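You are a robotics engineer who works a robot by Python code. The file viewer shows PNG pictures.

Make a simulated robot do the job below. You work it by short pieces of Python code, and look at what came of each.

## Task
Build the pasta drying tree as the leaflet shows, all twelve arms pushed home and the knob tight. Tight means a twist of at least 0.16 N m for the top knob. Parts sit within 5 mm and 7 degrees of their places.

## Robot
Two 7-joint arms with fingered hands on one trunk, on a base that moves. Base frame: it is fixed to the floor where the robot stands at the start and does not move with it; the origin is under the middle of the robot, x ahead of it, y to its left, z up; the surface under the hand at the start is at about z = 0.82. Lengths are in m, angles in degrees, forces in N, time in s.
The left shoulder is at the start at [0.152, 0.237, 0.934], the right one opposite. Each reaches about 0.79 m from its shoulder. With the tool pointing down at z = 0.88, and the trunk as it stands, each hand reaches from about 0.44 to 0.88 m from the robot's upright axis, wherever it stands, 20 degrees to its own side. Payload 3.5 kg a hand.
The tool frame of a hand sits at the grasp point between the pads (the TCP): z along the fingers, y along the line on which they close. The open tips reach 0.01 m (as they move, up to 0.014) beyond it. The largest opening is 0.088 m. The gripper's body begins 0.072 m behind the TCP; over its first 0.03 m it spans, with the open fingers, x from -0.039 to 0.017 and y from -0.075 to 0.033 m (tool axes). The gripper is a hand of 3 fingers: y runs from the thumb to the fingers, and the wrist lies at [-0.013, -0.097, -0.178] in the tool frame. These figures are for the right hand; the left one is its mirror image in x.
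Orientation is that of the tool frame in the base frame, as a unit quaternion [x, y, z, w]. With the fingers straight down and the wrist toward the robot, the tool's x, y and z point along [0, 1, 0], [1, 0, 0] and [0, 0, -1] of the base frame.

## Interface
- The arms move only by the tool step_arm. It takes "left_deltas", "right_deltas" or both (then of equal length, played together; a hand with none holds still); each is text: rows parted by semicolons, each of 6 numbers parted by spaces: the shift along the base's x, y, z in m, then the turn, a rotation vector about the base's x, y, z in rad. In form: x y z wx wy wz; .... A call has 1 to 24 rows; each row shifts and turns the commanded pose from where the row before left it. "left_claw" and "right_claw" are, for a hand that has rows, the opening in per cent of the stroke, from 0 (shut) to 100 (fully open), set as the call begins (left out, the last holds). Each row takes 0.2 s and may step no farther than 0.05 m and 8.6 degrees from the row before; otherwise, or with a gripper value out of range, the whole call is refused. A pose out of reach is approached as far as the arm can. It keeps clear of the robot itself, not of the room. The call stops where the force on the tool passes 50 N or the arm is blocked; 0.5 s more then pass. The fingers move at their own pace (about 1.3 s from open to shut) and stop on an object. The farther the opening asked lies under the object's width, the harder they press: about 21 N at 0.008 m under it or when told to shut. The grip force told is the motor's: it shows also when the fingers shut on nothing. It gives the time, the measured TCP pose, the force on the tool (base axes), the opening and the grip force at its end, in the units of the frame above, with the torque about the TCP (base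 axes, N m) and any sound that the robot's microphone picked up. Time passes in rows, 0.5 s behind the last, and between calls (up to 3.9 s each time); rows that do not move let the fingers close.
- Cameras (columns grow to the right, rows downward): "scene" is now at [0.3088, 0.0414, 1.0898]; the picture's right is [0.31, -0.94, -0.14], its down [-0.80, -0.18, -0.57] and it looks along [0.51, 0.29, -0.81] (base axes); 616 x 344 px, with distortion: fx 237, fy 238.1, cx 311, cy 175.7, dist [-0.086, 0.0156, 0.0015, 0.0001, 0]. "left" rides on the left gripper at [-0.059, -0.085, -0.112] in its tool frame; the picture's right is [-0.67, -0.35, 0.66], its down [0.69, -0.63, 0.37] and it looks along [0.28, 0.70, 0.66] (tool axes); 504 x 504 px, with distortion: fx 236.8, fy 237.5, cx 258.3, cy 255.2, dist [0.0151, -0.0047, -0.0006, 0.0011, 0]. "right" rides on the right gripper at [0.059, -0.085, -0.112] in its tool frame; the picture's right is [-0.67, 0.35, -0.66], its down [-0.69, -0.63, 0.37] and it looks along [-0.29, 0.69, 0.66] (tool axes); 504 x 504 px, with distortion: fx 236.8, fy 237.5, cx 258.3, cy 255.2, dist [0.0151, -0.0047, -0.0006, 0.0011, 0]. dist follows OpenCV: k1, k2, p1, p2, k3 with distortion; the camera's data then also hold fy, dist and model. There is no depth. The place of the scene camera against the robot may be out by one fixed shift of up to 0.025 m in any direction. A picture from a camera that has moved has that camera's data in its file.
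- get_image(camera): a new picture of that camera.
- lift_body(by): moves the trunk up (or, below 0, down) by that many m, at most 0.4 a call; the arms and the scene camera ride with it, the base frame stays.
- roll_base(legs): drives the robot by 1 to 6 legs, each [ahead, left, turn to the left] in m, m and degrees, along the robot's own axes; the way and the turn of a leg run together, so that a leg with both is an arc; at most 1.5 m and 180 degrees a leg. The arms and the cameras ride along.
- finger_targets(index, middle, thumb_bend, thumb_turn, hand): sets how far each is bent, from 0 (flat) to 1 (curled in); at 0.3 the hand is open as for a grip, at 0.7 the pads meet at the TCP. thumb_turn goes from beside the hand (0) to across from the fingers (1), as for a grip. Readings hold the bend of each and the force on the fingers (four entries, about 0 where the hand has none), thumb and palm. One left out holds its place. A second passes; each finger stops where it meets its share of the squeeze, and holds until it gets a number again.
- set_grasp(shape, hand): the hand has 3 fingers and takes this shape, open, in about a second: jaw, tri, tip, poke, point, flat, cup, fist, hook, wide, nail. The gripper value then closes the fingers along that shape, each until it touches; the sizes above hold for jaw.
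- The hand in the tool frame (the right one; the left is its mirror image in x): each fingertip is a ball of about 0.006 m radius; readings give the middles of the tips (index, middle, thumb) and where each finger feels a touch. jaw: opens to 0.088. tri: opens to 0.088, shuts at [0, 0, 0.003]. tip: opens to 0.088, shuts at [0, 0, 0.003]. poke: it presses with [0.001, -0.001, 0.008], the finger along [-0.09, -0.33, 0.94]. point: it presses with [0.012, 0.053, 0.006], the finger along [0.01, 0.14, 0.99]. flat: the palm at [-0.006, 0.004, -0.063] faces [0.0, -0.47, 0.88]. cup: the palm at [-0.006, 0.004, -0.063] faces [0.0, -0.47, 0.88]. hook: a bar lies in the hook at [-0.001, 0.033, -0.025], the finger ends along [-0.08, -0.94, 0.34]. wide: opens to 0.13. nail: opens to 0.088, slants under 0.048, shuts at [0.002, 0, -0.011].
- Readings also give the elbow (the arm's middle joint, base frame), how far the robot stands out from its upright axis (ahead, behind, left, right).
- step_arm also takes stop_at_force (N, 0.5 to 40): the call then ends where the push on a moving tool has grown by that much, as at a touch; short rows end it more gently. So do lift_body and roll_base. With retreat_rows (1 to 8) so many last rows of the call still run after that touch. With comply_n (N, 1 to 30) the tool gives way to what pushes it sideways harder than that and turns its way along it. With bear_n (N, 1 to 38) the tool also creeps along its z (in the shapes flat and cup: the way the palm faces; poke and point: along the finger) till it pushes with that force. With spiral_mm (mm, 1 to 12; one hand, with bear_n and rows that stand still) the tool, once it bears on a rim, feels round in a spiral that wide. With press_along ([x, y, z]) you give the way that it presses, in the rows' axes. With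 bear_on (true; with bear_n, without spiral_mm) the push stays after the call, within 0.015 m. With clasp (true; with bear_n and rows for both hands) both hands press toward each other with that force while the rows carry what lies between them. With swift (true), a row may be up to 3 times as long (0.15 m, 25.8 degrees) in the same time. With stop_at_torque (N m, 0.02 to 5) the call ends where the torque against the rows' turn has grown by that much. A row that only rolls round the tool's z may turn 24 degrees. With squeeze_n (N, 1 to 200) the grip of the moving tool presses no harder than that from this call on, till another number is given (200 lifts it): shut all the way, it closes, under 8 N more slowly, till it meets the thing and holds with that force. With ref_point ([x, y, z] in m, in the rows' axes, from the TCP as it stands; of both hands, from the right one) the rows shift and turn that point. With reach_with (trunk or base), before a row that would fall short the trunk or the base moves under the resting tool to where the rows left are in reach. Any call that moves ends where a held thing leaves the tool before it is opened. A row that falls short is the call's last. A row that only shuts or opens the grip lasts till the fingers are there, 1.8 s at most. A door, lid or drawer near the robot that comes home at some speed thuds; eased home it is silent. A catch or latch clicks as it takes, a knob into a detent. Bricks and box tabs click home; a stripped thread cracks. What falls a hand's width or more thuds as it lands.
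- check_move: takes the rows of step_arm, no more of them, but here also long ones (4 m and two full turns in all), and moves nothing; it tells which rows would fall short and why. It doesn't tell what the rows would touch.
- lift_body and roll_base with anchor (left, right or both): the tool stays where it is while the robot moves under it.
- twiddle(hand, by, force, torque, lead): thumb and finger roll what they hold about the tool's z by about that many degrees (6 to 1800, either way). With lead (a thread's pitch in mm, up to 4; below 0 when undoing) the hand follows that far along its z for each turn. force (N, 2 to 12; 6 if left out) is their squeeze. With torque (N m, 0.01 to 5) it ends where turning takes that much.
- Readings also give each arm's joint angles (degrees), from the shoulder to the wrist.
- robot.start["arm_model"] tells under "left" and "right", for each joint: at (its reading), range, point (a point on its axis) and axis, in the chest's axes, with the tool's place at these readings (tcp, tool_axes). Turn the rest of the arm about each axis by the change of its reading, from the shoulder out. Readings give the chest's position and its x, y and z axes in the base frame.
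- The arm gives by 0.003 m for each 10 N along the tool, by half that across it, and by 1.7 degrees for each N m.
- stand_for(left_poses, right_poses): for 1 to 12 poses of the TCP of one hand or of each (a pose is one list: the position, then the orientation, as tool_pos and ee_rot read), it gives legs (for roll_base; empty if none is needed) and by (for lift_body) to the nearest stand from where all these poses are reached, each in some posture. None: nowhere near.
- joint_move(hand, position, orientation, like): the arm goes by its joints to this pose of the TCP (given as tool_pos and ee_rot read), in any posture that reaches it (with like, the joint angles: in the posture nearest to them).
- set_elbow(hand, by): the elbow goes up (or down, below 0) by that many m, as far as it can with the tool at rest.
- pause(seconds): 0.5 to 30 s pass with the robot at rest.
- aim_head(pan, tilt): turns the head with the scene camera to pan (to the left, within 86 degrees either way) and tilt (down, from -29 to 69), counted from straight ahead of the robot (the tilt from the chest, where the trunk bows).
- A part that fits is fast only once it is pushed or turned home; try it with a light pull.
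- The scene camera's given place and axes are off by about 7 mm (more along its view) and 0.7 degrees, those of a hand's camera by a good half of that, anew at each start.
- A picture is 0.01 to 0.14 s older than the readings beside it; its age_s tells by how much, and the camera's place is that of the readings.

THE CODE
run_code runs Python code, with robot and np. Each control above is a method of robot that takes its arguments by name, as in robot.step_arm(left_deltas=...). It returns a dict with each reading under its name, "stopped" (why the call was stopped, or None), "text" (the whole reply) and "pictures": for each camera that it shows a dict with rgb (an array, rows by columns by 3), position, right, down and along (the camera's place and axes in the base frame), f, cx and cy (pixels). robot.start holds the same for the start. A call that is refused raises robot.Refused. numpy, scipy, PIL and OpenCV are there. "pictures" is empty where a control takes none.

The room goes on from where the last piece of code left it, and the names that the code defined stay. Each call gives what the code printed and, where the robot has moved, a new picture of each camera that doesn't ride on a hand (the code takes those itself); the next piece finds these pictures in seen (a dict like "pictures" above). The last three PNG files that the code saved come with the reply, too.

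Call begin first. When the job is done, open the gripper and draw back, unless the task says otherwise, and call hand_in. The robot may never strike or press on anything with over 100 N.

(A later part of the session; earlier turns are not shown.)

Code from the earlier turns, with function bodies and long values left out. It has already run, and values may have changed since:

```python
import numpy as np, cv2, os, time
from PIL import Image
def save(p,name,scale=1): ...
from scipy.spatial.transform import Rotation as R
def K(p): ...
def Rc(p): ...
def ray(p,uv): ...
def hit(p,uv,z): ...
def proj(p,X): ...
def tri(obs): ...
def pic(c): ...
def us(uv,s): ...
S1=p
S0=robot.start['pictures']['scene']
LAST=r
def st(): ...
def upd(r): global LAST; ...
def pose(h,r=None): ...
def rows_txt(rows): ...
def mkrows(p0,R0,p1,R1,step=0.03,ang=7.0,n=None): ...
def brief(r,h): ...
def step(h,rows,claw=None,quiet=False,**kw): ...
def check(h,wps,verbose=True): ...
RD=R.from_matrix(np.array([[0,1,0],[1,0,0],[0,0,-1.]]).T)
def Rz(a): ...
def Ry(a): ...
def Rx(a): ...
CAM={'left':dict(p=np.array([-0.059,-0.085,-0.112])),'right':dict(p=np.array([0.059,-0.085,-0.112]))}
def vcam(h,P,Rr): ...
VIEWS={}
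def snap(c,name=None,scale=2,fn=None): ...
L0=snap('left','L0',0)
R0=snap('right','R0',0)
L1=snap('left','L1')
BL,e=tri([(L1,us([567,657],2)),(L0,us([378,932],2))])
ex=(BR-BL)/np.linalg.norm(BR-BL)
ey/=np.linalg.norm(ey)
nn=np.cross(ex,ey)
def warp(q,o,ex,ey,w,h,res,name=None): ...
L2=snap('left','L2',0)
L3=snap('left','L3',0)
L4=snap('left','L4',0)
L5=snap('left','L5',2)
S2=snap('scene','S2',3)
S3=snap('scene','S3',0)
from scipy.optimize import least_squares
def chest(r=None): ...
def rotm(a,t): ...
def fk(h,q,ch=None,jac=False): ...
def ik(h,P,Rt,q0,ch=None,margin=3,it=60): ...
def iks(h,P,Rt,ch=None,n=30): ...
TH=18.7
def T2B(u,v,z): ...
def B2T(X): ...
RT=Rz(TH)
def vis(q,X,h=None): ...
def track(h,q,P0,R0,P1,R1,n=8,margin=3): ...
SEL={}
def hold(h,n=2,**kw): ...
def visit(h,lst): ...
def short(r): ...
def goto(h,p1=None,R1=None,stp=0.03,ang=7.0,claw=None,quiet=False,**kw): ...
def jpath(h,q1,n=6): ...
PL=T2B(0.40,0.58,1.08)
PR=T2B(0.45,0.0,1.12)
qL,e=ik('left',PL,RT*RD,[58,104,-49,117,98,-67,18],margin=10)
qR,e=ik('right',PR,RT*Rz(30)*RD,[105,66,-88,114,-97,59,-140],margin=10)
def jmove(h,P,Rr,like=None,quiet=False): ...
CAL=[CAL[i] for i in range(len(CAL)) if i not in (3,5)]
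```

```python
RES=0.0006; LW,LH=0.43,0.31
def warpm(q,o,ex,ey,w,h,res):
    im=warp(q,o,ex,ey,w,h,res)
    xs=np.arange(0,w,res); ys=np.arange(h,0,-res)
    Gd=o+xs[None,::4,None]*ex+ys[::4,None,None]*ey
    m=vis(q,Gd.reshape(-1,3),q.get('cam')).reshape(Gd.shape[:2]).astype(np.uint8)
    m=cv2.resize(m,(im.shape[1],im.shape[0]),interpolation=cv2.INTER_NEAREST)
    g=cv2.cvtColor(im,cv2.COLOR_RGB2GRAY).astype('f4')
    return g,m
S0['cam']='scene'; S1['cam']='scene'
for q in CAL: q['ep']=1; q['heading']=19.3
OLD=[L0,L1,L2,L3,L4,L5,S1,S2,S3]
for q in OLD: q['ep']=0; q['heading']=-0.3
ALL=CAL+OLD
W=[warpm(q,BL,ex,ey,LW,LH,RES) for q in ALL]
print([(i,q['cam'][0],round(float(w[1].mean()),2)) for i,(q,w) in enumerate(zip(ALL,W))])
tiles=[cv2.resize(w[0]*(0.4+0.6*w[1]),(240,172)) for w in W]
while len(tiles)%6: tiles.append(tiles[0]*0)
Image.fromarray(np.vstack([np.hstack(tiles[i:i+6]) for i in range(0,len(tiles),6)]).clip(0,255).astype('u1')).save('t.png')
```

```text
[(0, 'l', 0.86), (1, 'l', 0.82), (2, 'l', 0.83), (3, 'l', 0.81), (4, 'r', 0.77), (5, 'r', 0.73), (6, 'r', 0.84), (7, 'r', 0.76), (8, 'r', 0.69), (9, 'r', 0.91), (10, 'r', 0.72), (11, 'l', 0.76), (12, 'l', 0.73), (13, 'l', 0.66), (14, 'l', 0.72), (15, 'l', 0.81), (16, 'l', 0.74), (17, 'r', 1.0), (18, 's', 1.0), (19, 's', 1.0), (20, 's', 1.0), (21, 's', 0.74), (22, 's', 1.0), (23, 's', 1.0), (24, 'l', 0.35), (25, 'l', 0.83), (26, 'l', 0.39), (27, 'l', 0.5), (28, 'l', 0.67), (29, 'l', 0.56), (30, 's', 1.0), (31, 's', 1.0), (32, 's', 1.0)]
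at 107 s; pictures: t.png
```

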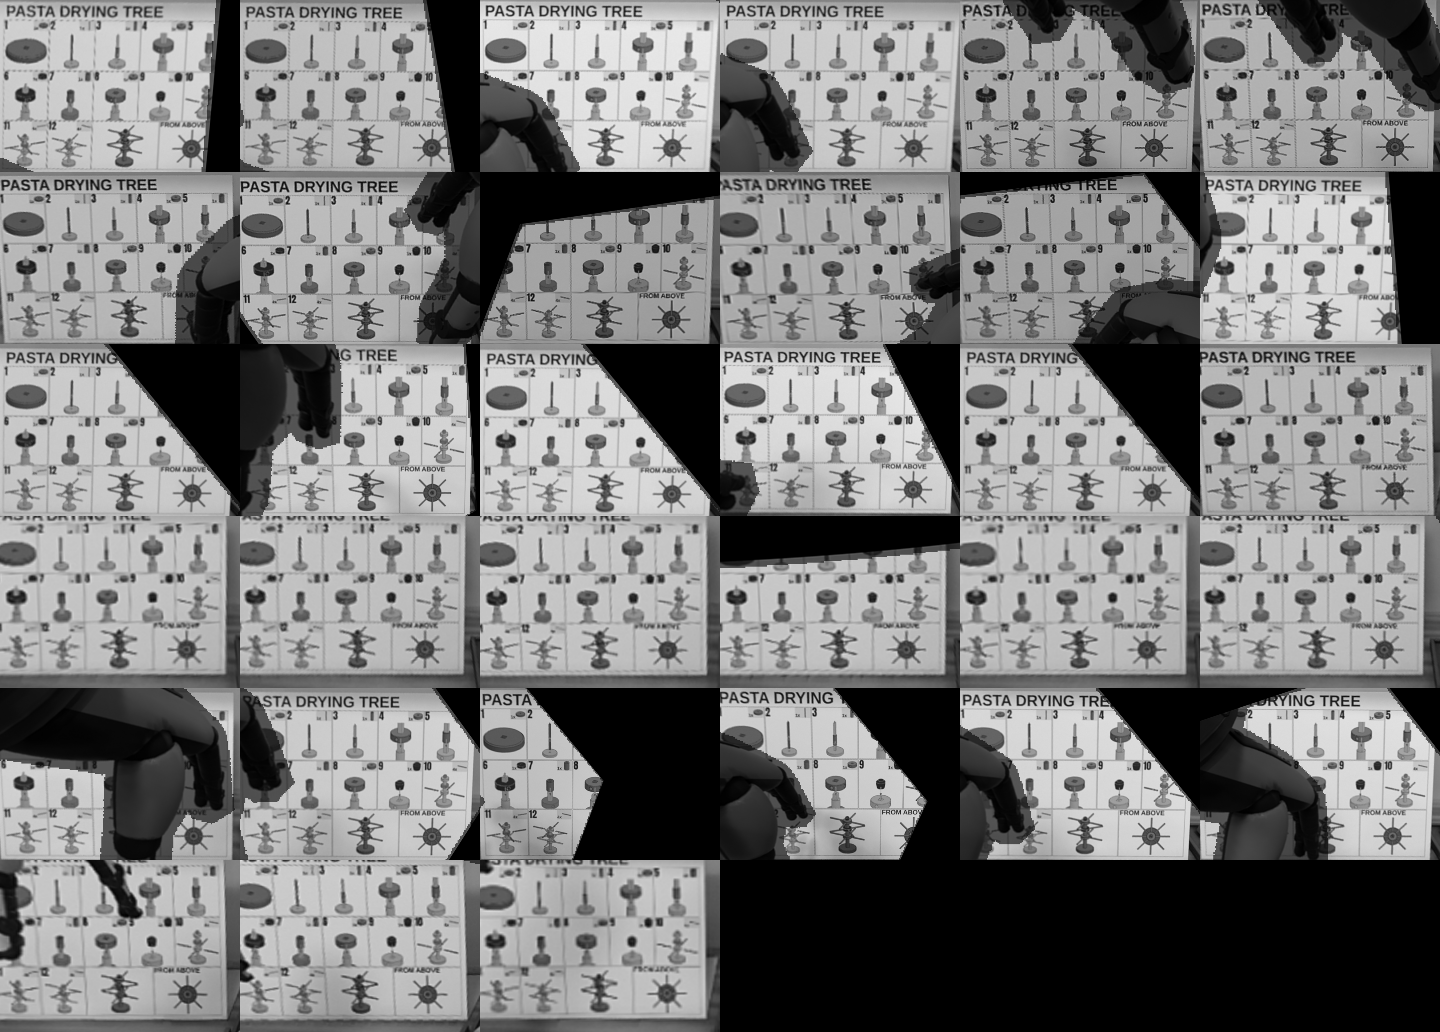

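```python
def prep(g,s=2.0):
    g=np.log(g+20); return cv2.GaussianBlur(g,(0,0),s)-cv2.GaussianBlur(g,(0,0),12)
def match(ref,img,mask,pts,hp,sr,thr=0.75):
    out={}
    Hh,Ww=img.shape
    for k,(x,y) in enumerate(pts):
        x=int(x);y=int(y)
        if x-hp<0 or y-hp<0 or x+hp>=Ww or y+hp>=Hh: continue
        T=ref[y-hp:y+hp+1,x-hp:x+hp+1]
        x0=max(0,x-hp-sr);y0=max(0,y-hp-sr); S=img[y0:y+hp+sr+1,x0:x+hp+sr+1]
        c=cv2.matchTemplate(S,T,cv2.TM_CCOEFF_NORMED); _,mx,_,(i,j)=cv2.minMaxLoc(c)
        if mx<thr or i==0 or j==0 or i==c.shape[1]-1 or j==c.shape[0]-1: continue
        xx=x0+i+hp; yy=y0+j+hp
        if mask[yy-hp:yy+hp+1,xx-hp:xx+hp+1].min()==0: continue
        dx=0.5*(c[j,i-1]-c[j,i+1])/(c[j,i-1]-2*c[j,i]+c[j,i+1]); dy=0.5*(c[j-1,i]-c[j+1,i])/(c[j-1,i]-2*c[j,i]+c[j+1,i])
        out[k]=(xx+dx,yy+dy)
    return out
refg=prep(W[17][0])
mk=np.zeros(refg.shape,np.uint8); mk[24:-24,24:-45]=1
FP=cv2.goodFeaturesToTrack(refg,90,0.02,28,mask=mk,blockSize=15).reshape(-1,2).round()
print(len(FP))
def pl2w(xy): 
    xy=np.array(xy).reshape(-1,2); return BL+xy[:,:1]*RES*ex+(LH-xy[:,1:]*RES)*ey
OBS=[]
for i,(q,(g,m)) in enumerate(zip(ALL,W)):
    gi=prep(g); o=match(refg,gi,m,FP,34,55,0.6)
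    if len(o)<6: print(i,'few'); continue
    ks=list(o); H,inl=cv2.findHomography(FP[ks],np.array([o[k] for k in ks]),cv2.RANSAC,3)
    g2=cv2.warpPerspective(g,H,g.shape[::-1],flags=cv2.INTER_CUBIC|cv2.WARP_INVERSE_MAP); m2=cv2.warpPerspective(m,H,g.shape[::-1],flags=cv2.INTER_NEAREST|cv2.WARP_INVERSE_MAP)
    o=match(refg,prep(np.clip(g2,0,255)),m2,FP,22,6,0.8)
    ks=list(o)
    if len(ks)<6: print(i,'few2'); continue
    xy=cv2.perspectiveTransform(np.array([o[k] for k in ks]).reshape(-1,1,2),H).reshape(-1,2)
    OBS.append((i,np.array(ks),proj(q,pl2w(xy))))
print([(i,len(k)) for i,k,_ in OBS])
def fproj(q,pos,Rm,X):
    Xc=(X-pos)@Rm
    x=Xc[:,0]/Xc[:,2]; y=Xc[:,1]/Xc[:,2]; k1,k2,p1,p2,k3=q['dist']; r2=x*x+y*y
    f=1+k1*r2+k2*r2*r2
    return np.c_[(x*f+2*p1*x*y+p2*(r2+2*x*x))*q['f']+q['cx'],(y*f+p1*(r2+2*y*y)+2*p2*x*y)*q['fy']+q['cy']]
def rv2m(v): return cv2.Rodrigues(np.array(v,float))[0]
CI={'left':0,'right':1,'scene':2}
nP=len(FP); nV=len(OBS); X0=pl2w(FP)
for q in ALL: q['Rm']=Rc(q)
def campose(q,x,j=None):
    c=x[6*CI[q['cam']]:][:6]; Rm=q['Rm']; pos=np.array(q['position'])+Rm@c[:3]; Rm=Rm@rv2m(c[3:])
    if q['cam']=='scene': pos=pos+rv2m([0,0,np.radians(q['heading'])])@x[18:21]
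    if q['ep']==0:
        Ro=rv2m([0,0,x[23]]); pos=Ro@pos+np.r_[x[21:23],0]; Rm=Ro@Rm
    if j is not None:
        d=x[27+2*nP+6*j:][:6]; pos=pos+d[:3]; Rm=rv2m(d[3:])@Rm
    return pos,Rm
def pts3(x):
    d=x[27:27+2*nP].reshape(-1,2); a=(X0-BL)@ex; b=(X0-BL)@ey
    return X0+d[:,:1]*ex+d[:,1:]*ey+(x[24]+x[25]*a+x[26]*b)[:,None]*nn
def res(x,parts=False):
    X=pts3(x); out=[]
    for j,(i,ks,uv) in enumerate(OBS):
        q=ALL[i]; out.append((fproj(q,*campose(q,x,j),X[ks])-uv).ravel()/0.25)
    if parts: return out
    d=x[27+2*nP:].reshape(-1,6)
    pri=[(d[:,:3]/0.0005).ravel(),(d[:,3:]/0.0015).ravel(),x[:18]/np.tile([.005]*3+[.01]*3,3),x[18:21]/0.02,x[21:24]/0.02]
    return np.concatenate(out+pri)
t0=time.time()
x=np.zeros(27+2*nP+6*nV)
sol=least_squares(res,x,x_scale=0.001,loss='soft_l1',max_nfev=25); x=sol.x
print(time.time()-t0,[round(float(np.sqrt(np.mean(o**2))*0.25),2) for o in res(x,True)])
for c in CI: v=x[6*CI[c]:][:6]; print(c,v[:3]*1000,np.degrees(v[3:]))
print('shift',x[18:21]*1000,'odo',x[21:23]*1000,np.degrees(x[23]),'plane',x[24:27])
d=x[27+2*nP:].reshape(-1,6)
for j in range(nV): print(OBS[j][0],ALL[OBS[j][0]]['cam'],(d[j,:3]*1000).round(1),np.degrees(d[j,3:]).round(2))
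```

```text
90
[(0, 77), (1, 75), (2, 72), (3, 70), (4, 55), (5, 53), (6, 74), (7, 68), (8, 56), (9, 75), (10, 54), (11, 71), (12, 65), (13, 56), (14, 62), (15, 73), (16, 65), (17, 90), (18, 73), (19, 72), (20, 73), (21, 55), (22, 73), (23, 73), (24, 20), (25, 80), (26, 24), (27, 35), (28, 55), (29, 45), (30, 63), (31, 70), (32, 73)]
58.523595094680786 [0.07, 0.19, 0.06, 0.05, 0.1, 0.08, 0.05, 0.07, 0.11, 0.06, 0.1, 0.07, 0.06, 0.16, 0.11, 0.06, 0.06, 0.04, 0.09, 0.07, 0.07, 0.07, 0.07, 0.07, 0.06, 0.04, 0.15, 0.08, 0.05, 0.08, 0.1, 0.08, 0.1]
left [-2.5612  0.6444  1.4968] [ 0.1212 -0.019  -0.3768]
right [ 0.8684 -2.5095  3.7412] [ 0.2285 -0.062  -0.0028]
scene [-3.5503  6.1829  1.2599] [-0.3121  0.1517  0.0719]
shift [ -0.237  -10.8635 -15.4887] odo [1.2764 0.1582] -0.005299576794107601 plane [-0.0091 -0.0002  0.0664]
0 left [ 1.8 -0.3  0. ] [ 0.01 -0.01 -0.02]
1 left [-0.1  0.2  0.4] [-0.09 -0.04 -0.01]
2 left [-0.3 -0.3  0.1] [0.1  0.05 0.01]
3 left [-0.2  1.6 -0.2] [0.1  0.03 0.07]
4 right [-0.4 -0.1  0.3] [ 0.08 -0.   -0.08]
5 right [-1.  -0.2 -0.3] [-0.01  0.07  0.02]
6 right [-0.4 -0.5  0.1] [ 0.04 -0.03  0.05]
7 right [ 0.6 -0.1  0.3] [-0.02 -0.03  0.04]
8 right [-0.3  0.1 -0. ] [-0.01  0.02  0.06]
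9 right [ 0.5  0.3 -0.1] [ 0.   -0.02 -0.04]
10 right [ 0.2  0.3 -0.2] [ 0.   -0.   -0.02]
11 left [ 0.5 -0.2 -0.5] [-0.06  0.01 -0.03]
12 left [ 1.1 -0.  -0.7] [-0.02  0.01  0.03]
13 left [ 0.4 -0.1  0.1] [-0.07  0.06 -0.07]
14 left [-0.   0.3  0.5] [ 0.   -0.14  0.03]
15 left [ 0.4  0.3 -0.2] [-0.03  0.05 -0.02]
16 left [-0.3  0.1 -0.2] [0.03 0.08 0.03]
17 right [ 0.2 -0.2 -0.5] [-0.03  0.05 -0.07]
18 scene [-0.2 -0.1  0. ] [-0.01  0.03  0.01]
19 scene [ 0.1 -0.1 -0. ] [-0.03  0.05  0.  ]
20 scene [-0.   0.  -0.1] [-0.01  0.02  0.03]
21 scene [-0.1 -0.   0. ] [0.03 0.02 0.01]
22 scene [ 0.  -0.1 -0.2] [-0.04  0.05 -0.  ]
23 scene [ 0.  -0.1  0. ] [0.01 0.06 0.01]
24 left [ 0.1  1.  -0. ] [ 0.07 -0.02  0.01]
25 left [ 0.2 -0.2  0. ] [-0.04 -0.02 -0.03]
26 left [-0.1 -0.6  0.8] [-0.02 -0.02 -0.08]
27 left [-0.1  0.7 -0.4] [ 0.08  0.06 -0.  ]
28 left [-1.4 -1.5  0.3] [-0.13 -0.13 -0.01]
29 left [-2.2  0.1  0.8] [ 0.02 -0.09  0.02]
30 scene [ 0.4 -0.1  0.2] [-0.01 -0.07 -0.05]
31 scene [0.5 0.  0.2] [ 0.02 -0.09 -0.05]
32 scene [ 0.3  0.2 -0.1] [-0.   -0.05 -0.04]
at 107 s; pictures: none, as the robot has not moved
```

```python
XC=x[:27].copy(); LPTS=pts3(x).copy()
def correct(q):
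    if q.get('corr'): return q
    q['raw']=(np.array(q['position']),Rc(q)); q['Rm']=Rc(q); q.setdefault('ep',1); q.setdefault('heading',LAST['robot x, y, heading'][2])
    pos,Rm=campose(q,XC); setcam(q,pos,Rm); q['corr']=True; return q
def setcam(q,pos,Rm):
    q.update(position=np.array(pos),right=Rm[:,0],down=Rm[:,1],along=Rm[:,2],Rm=Rm)
for j,(i,ks,uv) in enumerate(OBS):
    q=ALL[i]; q['raw']=(np.array(q['position']),Rc(q)); pos,Rm=campose(q,x,j); setcam(q,pos,Rm); q['corr']=True
def snap(c,name=None,scale=0,n=1):
    q=pic(c)
    if n>1:
        acc=q['rgb'].astype('f4')
        for i in range(n-1): acc+=pic(c)['rgb']
        q['rgb']=(acc/n).round().astype('u1')
    q['cam']=c; q['tools']={h:pose(h) for h in ['left','right']}
    if c!='scene': q['tool']=pose(c)
    correct(q)
    if name: VIEWS[name]=q
    if scale: save(q,(name or c)+'.png',scale)
    return q
# are the camera's data tied to the tool readings?
for h in ['left','right']:
    A=[];B=[]
    for q in CAL:
        if q['cam']==h:
            P,Rr=q['tool']; A.append(Rr.inv().apply(q['raw'][0]-P)); B.append(Rr.inv().as_matrix()@q['raw'][1])
    print(h,np.mean(A,0),np.std(A,0)*1000)
    Rm=R.from_matrix(np.array(B)).mean().as_matrix(); c=XC[6*CI[h]:][:6]
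    CAM[h]['p2']=np.mean(A,0)+Rm@c[:3]; CAM[h]['R']=Rm@rv2m(c[3:]); print(CAM[h]['p2'])
a=pic('right')['rgb'].astype(float); b=pic('right')['rgb'].astype(float); print('diff',np.abs(a-b).mean())
V=[]
for uvz,yaw,tilt in [((0.47,0.22,0.96),25,10),((0.60,0.0,1.0),20,10),((0.72,-0.02,1.0),25,5),((0.70,-0.22,1.0),20,5)]:
    r=goto('right',T2B(*uvz),RT*Rz(yaw)*Ry(tilt)*RD,quiet=True)
    if r['bad']: break
    hold('right'); V.append(snap('right')); print(r['right_joint angles'])
Image.fromarray(np.vstack([np.hstack([cv2.resize(q['rgb'],None,fx=1.5,fy=1.5,interpolation=cv2.INTER_CUBIC) for q in V[i:i+2]]) for i in (0,2)])).save('v.png')
```

```text
left [-0.0597 -0.0851 -0.1111] [0.8913 1.15   0.959 ]
[-0.0571 -0.0835 -0.1115]
right [ 0.0579 -0.085  -0.112 ] [0.5815 0.9412 0.8867]
[ 0.058  -0.0805 -0.111 ]
diff 12.729304453262786
[105.7, 28.9, -94.1, 95.9, -126.6, 69.1, -126.0]
[100.6, 54.5, -93.8, 83.1, -106.1, 62.3, -163.8]
right pos [0.6046 0.1976 0.9982] F [-0.3, -0.2, -2.2] T [0.02, -0.05, 0.0] open 0.088 gf 0.0 J [104.8, 49.0, -104.2, 71.4, -90.9, 53.2, -172.3] stop None
   >> right hand out of reach, approached as far as the arm can: row 2 (row 2: joint 7 at its end (1 is at the shoulder); short by 0.011 m and 1.0 degrees) | right joints allow a turn about the tool's z of: [90.0, 0.0]
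   T [ 0.636  -0.0067  0.9982] err mm [-83.8 -14.3  -1.8] deg [-2.3  2.6 -3.5]
Traceback (most recent call last):
  File "code21", line 38, in <module>
    Image.fromarray(np.vstack([np.hstack([cv2.resize(q['rgb'],None,fx=1.5,fy=1.5,interpolation=cv2.INTER_CUBIC) for q in V[i:i+2]]) for i in (0,2)])).save('v.png')
                               ~~~~~~~~~^^^^^^^^^^^^^^^^^^^^^^^^^^^^^^^^^^^^^^^^^^^^^^^^^^^^^^^^^^^^^^^^^^^^^^^^^^^^^^^^^^^^^^^^^^^
ValueError: need at least one array to concatenate
at 114 s; pictures: scene
```

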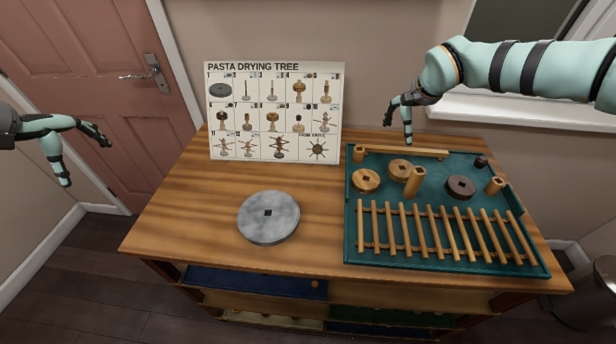

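```python
for i in range(4):
    rr=robot.get_image(camera='right'); q=rr['pictures']['right']; print(q['position'],q['along'],q['rgb'].mean(),q['age_s'], np.abs(q['rgb'].astype(float)-a).mean()); a=q['rgb'].astype(float)
print(rr['text'],rr['taken'])
for i in range(4):
    r=upd(robot.pause(seconds=0.5)); q=pic('right'); print(r['right_tool_pos'],r['right_ee_rot'],r['right_joint angles'],q['position'],r['left_tool_pos'])
for i in range(3):
    r=hold('right'); q=pic('right'); print(r['right_tool_pos'],r['right_ee_rot'],r['right_joint angles'],q['position'],r['left_tool_pos'])
Image.fromarray(np.hstack([cv2.resize(q['rgb'],None,fx=1.5,fy=1.5,interpolation=cv2.INTER_CUBIC) for q in V])).save('v.png')
```

```text
[0.515  0.1998 1.1216] [ 0.6336  0.1614 -0.7566] 85.83179406021668 0.035 38.83357741244646
[0.515  0.1998 1.1216] [ 0.6336  0.1614 -0.7566] 82.7869031872008 0.035 3.079054075333837
[0.515  0.1998 1.1216] [ 0.6336  0.1614 -0.7566] 82.31438964474678 0.035 0.9058641975308642
[0.515  0.1998 1.1216] [ 0.6336  0.1614 -0.7566] 90.3900476085496 0.035 8.078594786680105
taken 
[0.6043, 0.1999, 0.9999] [0.42, 0.904, -0.067, -0.03] [105.2, 49.3, -104.2, 71.8, -91.2, 53.3, -172.0] [0.5154 0.1992 1.1225] [0.1894, 0.6747, 1.0809]
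[0.6046, 0.1999, 0.9996] [0.42, 0.904, -0.067, -0.03] [105.2, 49.3, -104.2, 71.8, -91.2, 53.3, -172.0] [0.5158 0.1992 1.1223] [0.1898, 0.6747, 1.0808]
[0.6046, 0.1998, 0.9997] [0.42, 0.904, -0.067, -0.03] [105.2, 49.3, -104.2, 71.8, -91.2, 53.3, -172.0] [0.5158 0.1991 1.1224] [0.1897, 0.6747, 1.0809]
[0.6045, 0.1998, 0.9998] [0.42, 0.904, -0.067, -0.03] [105.2, 49.3, -104.2, 71.8, -91.2, 53.3, -172.0] [0.5157 0.1991 1.1224] [0.1897, 0.6747, 1.0809]
[0.6045, 0.1998, 0.9998] [0.42, 0.904, -0.067, -0.03] [105.2, 49.3, -104.2, 71.8, -91.2, 53.3, -172.0] [0.5157 0.1991 1.1224] [0.1897, 0.6747, 1.0809]
[0.6045, 0.1998, 0.9998] [0.42, 0.904, -0.067, -0.03] [105.2, 49.3, -104.2, 71.8, -91.2, 53.3, -172.0] [0.5157 0.1991 1.1224] [0.1897, 0.6747, 1.0809]
[0.6045, 0.1998, 0.9998] [0.42, 0.904, -0.067, -0.03] [105.2, 49.3, -104.2, 71.8, -91.2, 53.3, -172.0] [0.5157 0.1991 1.1224] [0.1897, 0.6747, 1.0809]
at 118 s; pictures: scene, v.png
```

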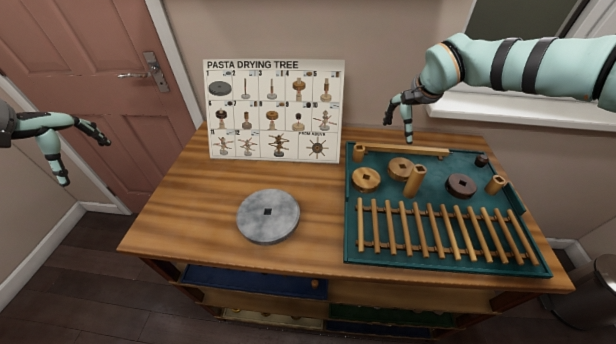

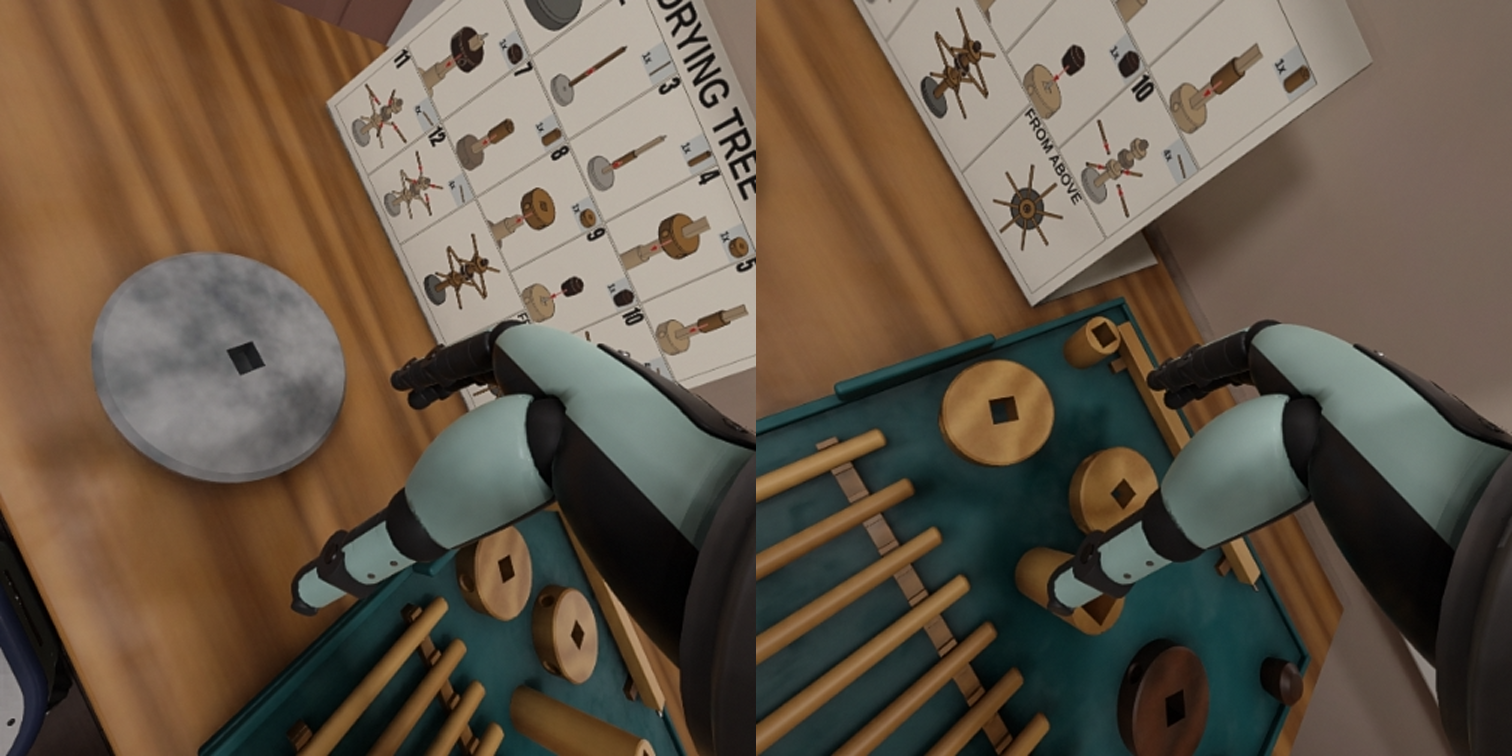

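```python
from scipy.ndimage import map_coordinates
def P2(q,X): return fproj(q,np.array(q['position']),q['Rm'],np.array(X,float).reshape(-1,3))
def gimg(q):
    if 'g' not in q: q['g']=np.dstack([cv2.GaussianBlur(q['rgb'][:,:,c].astype('f4'),(0,0),0.5) for c in range(3)])
    return q['g']
def samp(g,uv): return np.stack([map_coordinates(g[:,:,c],[uv[...,1],uv[...,0]],order=1,mode='nearest') for c in range(3)],-1)
def find_edges(q,X,Tn,w,thr=4.0):
    uv=P2(q,X); t=P2(q,X+Tn*1e-4)-uv; t/=np.linalg.norm(t,axis=1,keepdims=True)+1e-12; n=np.c_[-t[:,1],t[:,0]]
    s=np.arange(-w-1,w+1.01,0.25); g=gimg(q)
    prof=0
    for o in (-1,0,1): prof=prof+samp(g,uv[:,None]+n[:,None]*s[None,:,None]+t[:,None]*o)/3
    d=np.linalg.norm(prof[:,4:]-prof[:,:-4],axis=2); ss=s[2:-2]
    lm=np.zeros_like(d,bool); lm[:,1:-1]=(d[:,1:-1]>=d[:,2:])&(d[:,1:-1]>=d[:,:-2])
    sc=d*lm*np.exp(-0.5*(ss/(w*0.8))**2); k=np.clip(sc.argmax(1),2,len(ss)-3); ii=np.arange(len(k))
    a,b,c=d[ii,k-2],d[ii,k],d[ii,k+2]; den=a-2*b+c
    off=ss[k]+0.5*np.clip(np.where(den<-1e-6,0.5*(a-c)/np.minimum(den,-1e-6),0),-1,1)
    ok=(b>thr)&(sc.max(1)>0)
    return uv+n*off[:,None],n,ok,b
def basis(a):
    a=np.array(a,float); a/=np.linalg.norm(a); e=np.cross([0,0,1.],a) if abs(a[2])<0.9 else np.cross([0,1.,0],a); e/=np.linalg.norm(e); return e,np.cross(a,e),a
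def circ(c,r,ax=(0,0,1),n=48,cam=None,side=0):
    e1,e2,a=basis(ax); th=np.linspace(0,2*np.pi,n,endpoint=False)
    rad=np.cos(th)[:,None]*e1+np.sin(th)[:,None]*e2; X=np.array(c)+r*rad; T=np.cross(a,rad)
    v=np.ones(n,bool)
    if side:
        d=cam-X; d-=np.outer(d@a,a); d/=np.linalg.norm(d,axis=1,keepdims=True); v=side*np.sum(d*rad,1)>0.15
    return X,T,v
def seg(a,b,n=8,trim=0.15,v=True):
    s=np.linspace(trim,1-trim,n)[:,None]; a=np.array(a);b=np.array(b)
    return a+(b-a)*s,np.tile((b-a)/np.linalg.norm(b-a),(n,1)),np.full(n,bool(v))
def cat(*L): return tuple(np.concatenate([l[i] for l in L]) for i in range(3))
def square(c,s,Rm,n=6,trim=0.2):
    cs=[np.array(c)+Rm@np.array([a,b,0])*s/2 for a,b in [(1,1),(-1,1),(-1,-1),(1,-1)]]
    return cat(*[seg(cs[i],cs[(i+1)%4],n,trim) for i in range(4)])
def sil(a,b,r,cam,n=10,trim=0.1):
    a=np.array(a);b=np.array(b); ax=(b-a)/np.linalg.norm(b-a); d=cam-a; d-=ax*(d@ax); D=np.linalg.norm(d); d/=D; e=np.cross(ax,d)
    c=min(r/D,0.99); s=np.sqrt(1-c*c)
    return cat(*[seg(a+r*(c*d+sg*s*e),b+r*(c*d+sg*s*e),n,trim) for sg in (1,-1)])
def Zm(a): return rv2m([0,0,np.radians(a)])
def fit(model,p0,views,free,ws=(5,3,2,1.5),prior=None,occ=None,thr=4.0,verbose=True,extra=None):
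    p=dict(p0); 
    for w in ws:
        data=[]
        for q in views:
            X,T,v=model(p,q); v=v&vis(q,X,q['cam'] if q.get('usemask',True) else None)
            if q.get('mask') is not None:
                uv=np.clip(np.nan_to_num(P2(q,X)),0,[q['mask'].shape[1]-1,q['mask'].shape[0]-1]).astype(int); v&=q['mask'][uv[:,1],uv[:,0]]==0
            if occ: v&=~occ(p,q,X)
            idx=np.where(v)[0]
            if len(idx)==0: data.append(None); continue
            e,n,ok,b=find_edges(q,X[idx],T[idx],w,thr); data.append((idx[ok],e[ok],n[ok]))
        def f(xx,parts=False):
            pp=dict(p); pp.update(zip(free,xx)); out=[]
            for q,d in zip(views,data):
                if d is None: out.append(np.zeros(0)); continue
                X=model(pp,q)[0]; out.append(np.sum((P2(q,X[d[0]])-d[1])*d[2],1) if len(d[0]) else np.zeros(0))
            if parts: return out
            if prior: out.append(np.array([(pp[k]-m)/s*0.3 for k,(m,s) in prior.items()]))
            if extra: out.append(extra(pp))
            return np.concatenate(out)
        x0=np.array([p[k] for k in free],float)
        s=least_squares(f,x0,loss='cauchy',f_scale=max(0.3,w*0.2),x_scale='jac',max_nfev=30); p.update(zip(free,s.x))
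    if verbose:
        o=f(s.x,True); print({k:round(float(p[k]),4) for k in free}); print('   n',[len(a) for a in o],'inl',[int((np.abs(a)<0.6).sum()) for a in o],'med',[round(float(np.median(np.abs(a))),2) if len(a) else None for a in o])
    p['_data']=data
    return p
def show(model,p,views,name='ov.png',size=500,cols=3,pad=12,gain=None,box=None):
    tiles=[]
    for k,q in enumerate(views):
        X,T,v=model(p,q); ok=v&vis(q,X)
        if ok.sum()==0: continue
        uv=P2(q,X[ok]); bb=uv if box is None else P2(q,box); c=(bb.min(0)+bb.max(0))/2; hw=(bb.max(0)-bb.min(0)).max()/2+pad; s=size/(2*hw)
        M=np.array([[s,0,size/2-s*c[0]],[0,s,size/2-s*c[1]]]); im=cv2.warpAffine(q['rgb'],M,(size,size),flags=cv2.INTER_CUBIC)
        if gain: im=(255*(im/255.)**gain).astype('u1')
        for a in uv@M[:,:2].T+M[:,2]: cv2.circle(im,(int(a[0]*16),int(a[1]*16)),22,(0,255,0),-1,cv2.LINE_AA,4)
        tiles.append(im)
    cols=min(cols,len(tiles))
    while len(tiles)%cols: tiles.append(tiles[0]*0)
    Image.fromarray(np.vstack([np.hstack(tiles[i:i+cols]) for i in range(0,len(tiles),cols)])).save(name)
def crop(q,c,hw,size=600,name=None,gain=None):
    c=np.array(c,float)
    if len(c)==3: c=P2(q,c)[0]
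    s=size/(2*hw); M=np.array([[s,0,size/2-s*c[0]],[0,s,size/2-s*c[1]]]); im=cv2.warpAffine(q['rgb'],M,(size,size),flags=cv2.INTER_CUBIC)
    if gain: im=(255*(im/255.)**gain).astype('u1')
    if name: Image.fromarray(im).save(name)
    return im
def tile(ims,name,cols=3):
    ims=list(ims); cols=min(cols,len(ims))
    while len(ims)%cols: ims.append(ims[0]*0)
    Image.fromarray(np.vstack([np.hstack(ims[i:i+cols]) for i in range(0,len(ims),cols)])).save(name)
Xb,e=tri([(V[0],us([246,358],1.5)),(L5,us([848,617],2)),(S2,us([454,682],3))]); print(Xb,e,B2T(Xb))
cs=hit(V[0],us([[227,350],[251,341],[266,366],[240,376]],1.5),Xb[2]); print(cs,np.linalg.norm(cs-np.roll(cs,1,0),axis=1)); d=cs[1]-cs[0]; a0=np.degrees(np.arctan2(d[1],d[0])); print(a0)
def m_base(p,q):
    c=np.array([p['x'],p['y'],p['z']]); cam=q['position']
    return cat(square(c,p['s'],Zm(p['a'])),circ(c,p['r1'],cam=cam,side=-1),circ(c-[0,0,p['h']],p['r'],cam=cam,side=1))
vb=[V[0],L5,S2,CAL[2],CAL[10],CAL[18]]
pb=dict(x=Xb[0],y=Xb[1],z=Xb[2],s=0.019,a=a0,r1=0.075,r=0.079,h=0.028)
pb=fit(m_base,pb,vb,list(pb),ws=(8,5,3,2,1.5)); show(m_base,pb,vb)
```

```text
[0.3592 0.4369 0.8463] [array([-0.3, -0.6]), array([ 0.6, -0.2]), array([ 0.3, -0.1])] [0.4803 0.2986 0.8463]
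[[0.3479 0.4414 0.8463]
 [0.3637 0.4486 0.8463]
 [0.3722 0.4309 0.8463]
 [0.3545 0.4238 0.8463]] [0.0188 0.0174 0.0196 0.0191]
24.418271766879016
{'x': 0.3599, 'y': 0.4376, 'z': 0.846, 's': 0.0184, 'a': 22.577, 'r1': 0.075, 'r': 0.0794, 'h': 0.0264}
   n [66, 58, 67, 60, 55, 67] inl [34, 57, 63, 52, 45, 59] med [0.59, 0.13, 0.17, 0.17, 0.18, 0.16]
at 118 s; pictures: ov.png
```

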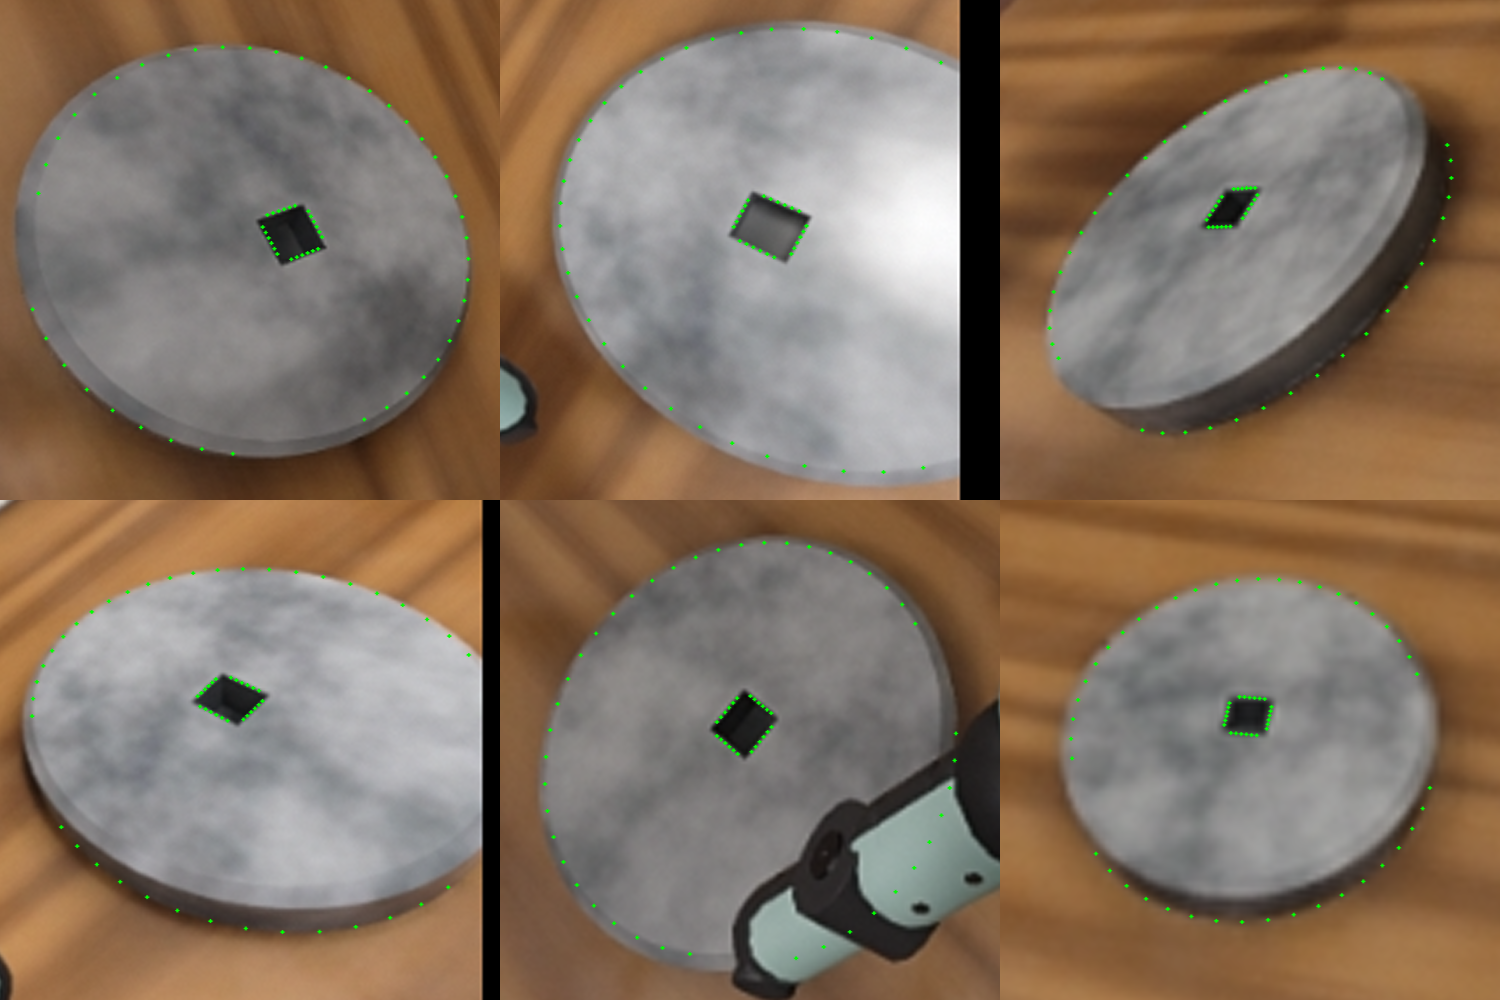

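```python
S0['ep']=0; S0['heading']=-0.3; correct(S0); R0['ep']=0; R0['heading']=-0.3; correct(R0)
pts={'hubA':[(S2,us([940,478],3)),(V[1],us([1003-756,410],1.5)),(L0,us([739,471],2)),(R0,us([114,289],2))],
'hubB':[(V[1],us([1124-756,493],1.5)),(L0,us([759,326],2))],
'hubD':[(S2,us([1484,442],3)),(V[1],us([1175-756,708],1.5)),(L0,us([965,122],2)),(R0,us([422,468],2))],
'long':[(S2,us([1175,370],3)),(L0,us([869,237],2)),(R0,us([290,354],2))],
'sA':[(S2,us([930,353],3)),(V[1],us([1102-756,333],1.5)),(L0,us([612,436],2)),(R0,us([163,184],2))],
'sB':[(S2,us([1720,385],3)),(R0,us([506,502],2)),(S0,us([1008,108],2))],
'knob':[(S2,us([1597,304],3)),(R0,us([514,438],2)),(L0,us([872,35],2))],
'stud':[(S2,us([1422,320],3)),(L0,us([786,148],2)),(V[1],us([1257-756,590],1.5))],
'arm0far':[(S2,us([884,585],3)),(V[1],us([883-756,438],1.5)),(L0,us([833,546],2))]}
PT={}
for k,o in pts.items():
    X,e=tri(o); PT[k]=X; print(k,X,B2T(X),e)
```

```text
hubA [0.5683 0.2423 0.8532] [0.616  0.0473 0.8532] [array([ 0.2, -0.3]), array([ 0.1, -0.9]), array([-0.1, -0.6]), array([-0.7,  0.8])]
hubB [0.6556 0.1534 0.8508] [ 0.6702 -0.0649  0.8508] [array([-0.3,  0.6]), array([-0.6,  0.1])]
hubD [ 0.6551 -0.014   0.8552] [ 0.616  -0.2233  0.8552] [array([-1.1, -0.9]), array([-0.2,  0.2]), array([-0.4,  0.2]), array([0.3, 1. ])]
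long [0.5783 0.1186 0.9277] [ 0.5858 -0.0731  0.9277] [array([-1.3, -1. ]), array([-0.9, -0.2]), array([0.3, 1.9])]
sA [0.6538 0.2893 0.8797] [0.7121 0.0644 0.8797] [array([-0.7, -0.7]), array([1.2, 0.9]), array([-0.3,  0.4]), array([-0.3,  1.4])]
sB [ 0.6879 -0.1042  0.8761] [ 0.6182 -0.3192  0.8761] [array([-1.2,  0.4]), array([0.4, 0.7]), array([-0.4, -0.8])]
knob [ 0.7878 -0.0735  0.8644] [ 0.7227 -0.3222  0.8644] [array([-1. , -0.3]), array([-0.2,  1. ]), array([-0.7, -0.7])]
stud [0.7945 0.0103 0.8437] [ 0.7559 -0.245   0.8437] [array([ 0.2, -0.1]), array([-0.7,  0.2]), array([-0.5,  0.5])]
arm0far [0.4943 0.2384 0.8424] [0.5446 0.0674 0.8424] [array([0.6, 0.6]), array([-1.9, -1.9]), array([-0.3, -1.5])]
at 118 s; pictures: none, as the robot has not moved
```

```python
def chestat(u,v,lift,head=None):
    s=lift/0.2; x_=0.0998+(0.0072-0.0998)*s; z_=0.947+(1.173-0.947)*s; pit=24.7+(6.6-24.7)*s
    Rh=Rz(TH if head is None else head)
    return T2B(u,v,0)+Rh.apply([x_,0,z_]),(Rh*Ry(pit)).as_matrix()
def best(h,P,Rr,ch=None,n=14,k=2):
    o=iks(h,np.array(P),Rr,ch,n)
    if not o: return 'none'
    return [(round(a),q.round().astype(int).tolist(),B2T(fk(h,q,ch)[2][3]).round(2).tolist()) for a,q in o[:k]]
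for v in (-0.3,-0.15):
  for lift in (0,0.1,0.2):
    print(v,lift,best('left',T2B(0.755,-0.09,0.845),RT*RD,chestat(0,v,lift)))
RV=RT*Rx(-90)*RD
for v in (0.0,0.15,0.3):
  for lift in (0.1,0.2):
    print('ins',v,lift,best('left',T2B(0.48,0.3,0.97),Rz(3.9)*RV,chestat(0,v,lift)))
    print('  ins90',v,lift,best('left',T2B(0.48,0.3,0.97),Rz(93.9)*RV,chestat(0,v,lift)))
```

```text
-0.3 0 [(67, [103, 57, -56, 74, 90, -89, 66], [0.43, 0.08, 0.96]), (62, [94, 49, -35, 73, 82, -102, 65], [0.43, 0.06, 0.91])]
-0.3 0.1 [(53, [99, 46, -85, 55, 91, -57, 55], [0.4, 0.04, 1.07]), (53, [87, 43, -58, 55, 78, -70, 53], [0.39, 0.04, 1.02])]
-0.3 0.2 none
-0.15 0 [(54, [104, 31, -43, 64, 76, -104, 77], [0.46, 0.11, 0.92]), (45, [98, 22, -24, 64, 63, -113, 72], [0.46, 0.08, 0.89])]
-0.15 0.1 [(39, [109, 24, -103, 41, 102, -55, 64], [0.41, 0.06, 1.08]), (39, [92, 20, -49, 41, 63, -77, 61], [0.41, 0.07, 1.01])]
-0.15 0.2 none
ins 0.0 0.1 [(30, [32, 15, 49, 114, 125, -111, 80], [0.2, 0.32, 0.78]), (12, [13, 39, 29, 113, -89, 69, -160], [0.12, 0.44, 0.82])]
  ins90 0.0 0.1 none
ins 0.0 0.2 [(52, [25, 79, -48, 92, 15, 48, 119], [0.13, 0.52, 1.1]), (48, [21, 76, -41, 92, 9, 46, 124], [0.12, 0.52, 1.09])]
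  ins90 0.0 0.2 [(23, [22, 45, -46, 121, -4, -126, -139], [0.15, 0.43, 0.96]), (18, [15, 38, -37, 121, -18, -113, -154], [0.12, 0.4, 0.93])]
ins 0.15 0.1 [(14, [23, 76, -20, 130, -59, -1, -140], [0.17, 0.67, 0.97]), (14, [23, 76, -20, 130, 132, 1, 28], [0.17, 0.67, 0.97])]
  ins90 0.15 0.1 [(7, [26, -4, -36, 129, -50, -107, 165], [0.17, 0.34, 0.76]), (5, [44, 17, -48, 130, -2, -159, -154], [0.26, 0.43, 0.8])]
ins 0.15 0.2 [(36, [25, 62, -42, 108, 24, 16, 116], [0.15, 0.64, 1.03]), (36, [34, 68, -55, 108, 50, 23, 90], [0.17, 0.65, 1.07])]
  ins90 0.15 0.2 [(23, [31, 19, -55, 109, 62, 141, -70], [0.19, 0.45, 0.91]), (22, [27, 16, -50, 109, -20, -132, -150], [0.17, 0.44, 0.9])]
ins 0.3 0.1 [(13, [30, 23, -18, 131, 49, -49, 102], [0.21, 0.63, 0.78]), (13, [37, 39, -29, 131, 32, -38, 125], [0.24, 0.69, 0.83])]
  ins90 0.3 0.1 [(18, [150, -5, -124, 103, -142, 136, 21], [0.3, 0.33, 1.21]), (11, [143, -2, -120, 103, 148, -153, -45], [0.32, 0.35, 1.2])]
ins 0.3 0.2 [(35, [26, 34, -39, 109, 31, -11, 103], [0.18, 0.68, 0.93]), (35, [38, 45, -56, 109, 125, 16, 7], [0.22, 0.71, 0.99])]
  ins90 0.3 0.2 [(7, [27, -16, -45, 82, 51, 119, -56], [0.15, 0.42, 0.91]), (5, [43, -4, -61, 82, 46, 159, -81], [0.23, 0.47, 0.93])]
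at 118 s; pictures: none, as the robot has not moved
```

```python
r=goto('right',T2B(0.40,-0.2,1.2),RT*RD)
r=goto('left',T2B(0.45,0.5,1.18),RT*RD)
def where():
    x_,y_,hd=LAST['robot x, y, heading']; print('robot T',B2T([x_,y_,0])[:2],'head',hd,'trunk',LAST['trunk travel left (down, up)'],'out',LAST['stands out'])
def drive(u=None,v=None,head=None,**kw):
    x_,y_,hd=LAST['robot x, y, heading']; cur=B2T([x_,y_,0])
    tgt=T2B(cur[0] if u is None else u,cur[1] if v is None else v,0); d=Rz(-hd).apply(tgt-[x_,y_,0])
    r=upd(robot.roll_base(legs=[[float(d[0]),float(d[1]),0.0 if head is None else float(head-hd)]],**kw)); where()
    known=set(robot.start.keys()); ex_=[l for l in r['text'].split('\n') if l.split(':')[0] not in known and l.strip()]
    print('  stop',r['stopped'],ex_); return r
r=drive(0.0,-0.2)
r=upd(robot.lift_body(by=-0.15)); where(); brief(r,'left'); brief(r,'right'); print(r['chest position'],r['chest axes'])
upd(robot.aim_head(pan=5,tilt=20)); upd(robot.pause(seconds=0.5))
S4=snap('scene','S4',3)
```

```text
right pos [ 0.4426 -0.0615  1.1986] F [-0.2, -0.3, 0.3] T [-0.03, 0.01, 0.01] open 0.088 gf 0.1 J [140.5, 112.5, -105.1, 124.4, -112.1, 91.8, -167.2] stop None
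   >> right joints allow a turn about the tool's z of: [340.0, 0.0]
   T [ 0.3995 -0.2002  1.1986] err mm [-0.4 -0.3 -1.4] deg [ 0.2  0.  -0.1]
left pos [0.2652 0.6203 1.1783] F [-0.6, 0.6, 0.4] T [-0.01, -0.02, -0.04] open 0.088 gf 0.1 J [61.4, 97.0, -25.1, 114.7, 118.4, -96.5, 68.0] stop None
   >> left joints allow a turn about the tool's z of: [70.0, -70.0]
   T [0.4501 0.5025 1.1783] err mm [-0.7  2.4 -1.7] deg [-0.1 -0.2 -0.3]
robot T [-0.0025 -0.198 ] head 19.2 trunk [-0.252, 0.203] out [0.519, 0.264, 0.592, 0.59]
  stop None []
robot T [-0.0026 -0.1978] head 19.2 trunk [-0.102, 0.353] out [0.517, 0.264, 0.558, 0.571]
left pos [0.3735 0.2913 1.0296] F [0.0, 0.7, -0.4] T [-0.01, 0.02, -0.01] open 0.088 gf 0.1 J [60.5, 131.3, -21.4, 122.8, 132.1, -69.5, 52.0] stop None
right pos [ 0.5504 -0.3886  1.0532] F [0.1, 0.4, -0.5] T [-0.01, 0.01, -0.01] open 0.088 gf 0.1 J [89.4, 133.3, -38.0, 129.2, -89.7, 84.7, -170.6] stop None
[0.1235, -0.1644, 1.0124] [[0.8939, 0.3129, -0.3211], [-0.3303, 0.9439, 0.0], [0.3031, 0.1061, 0.947]]
at 129 s; pictures: scene, S4.png
```

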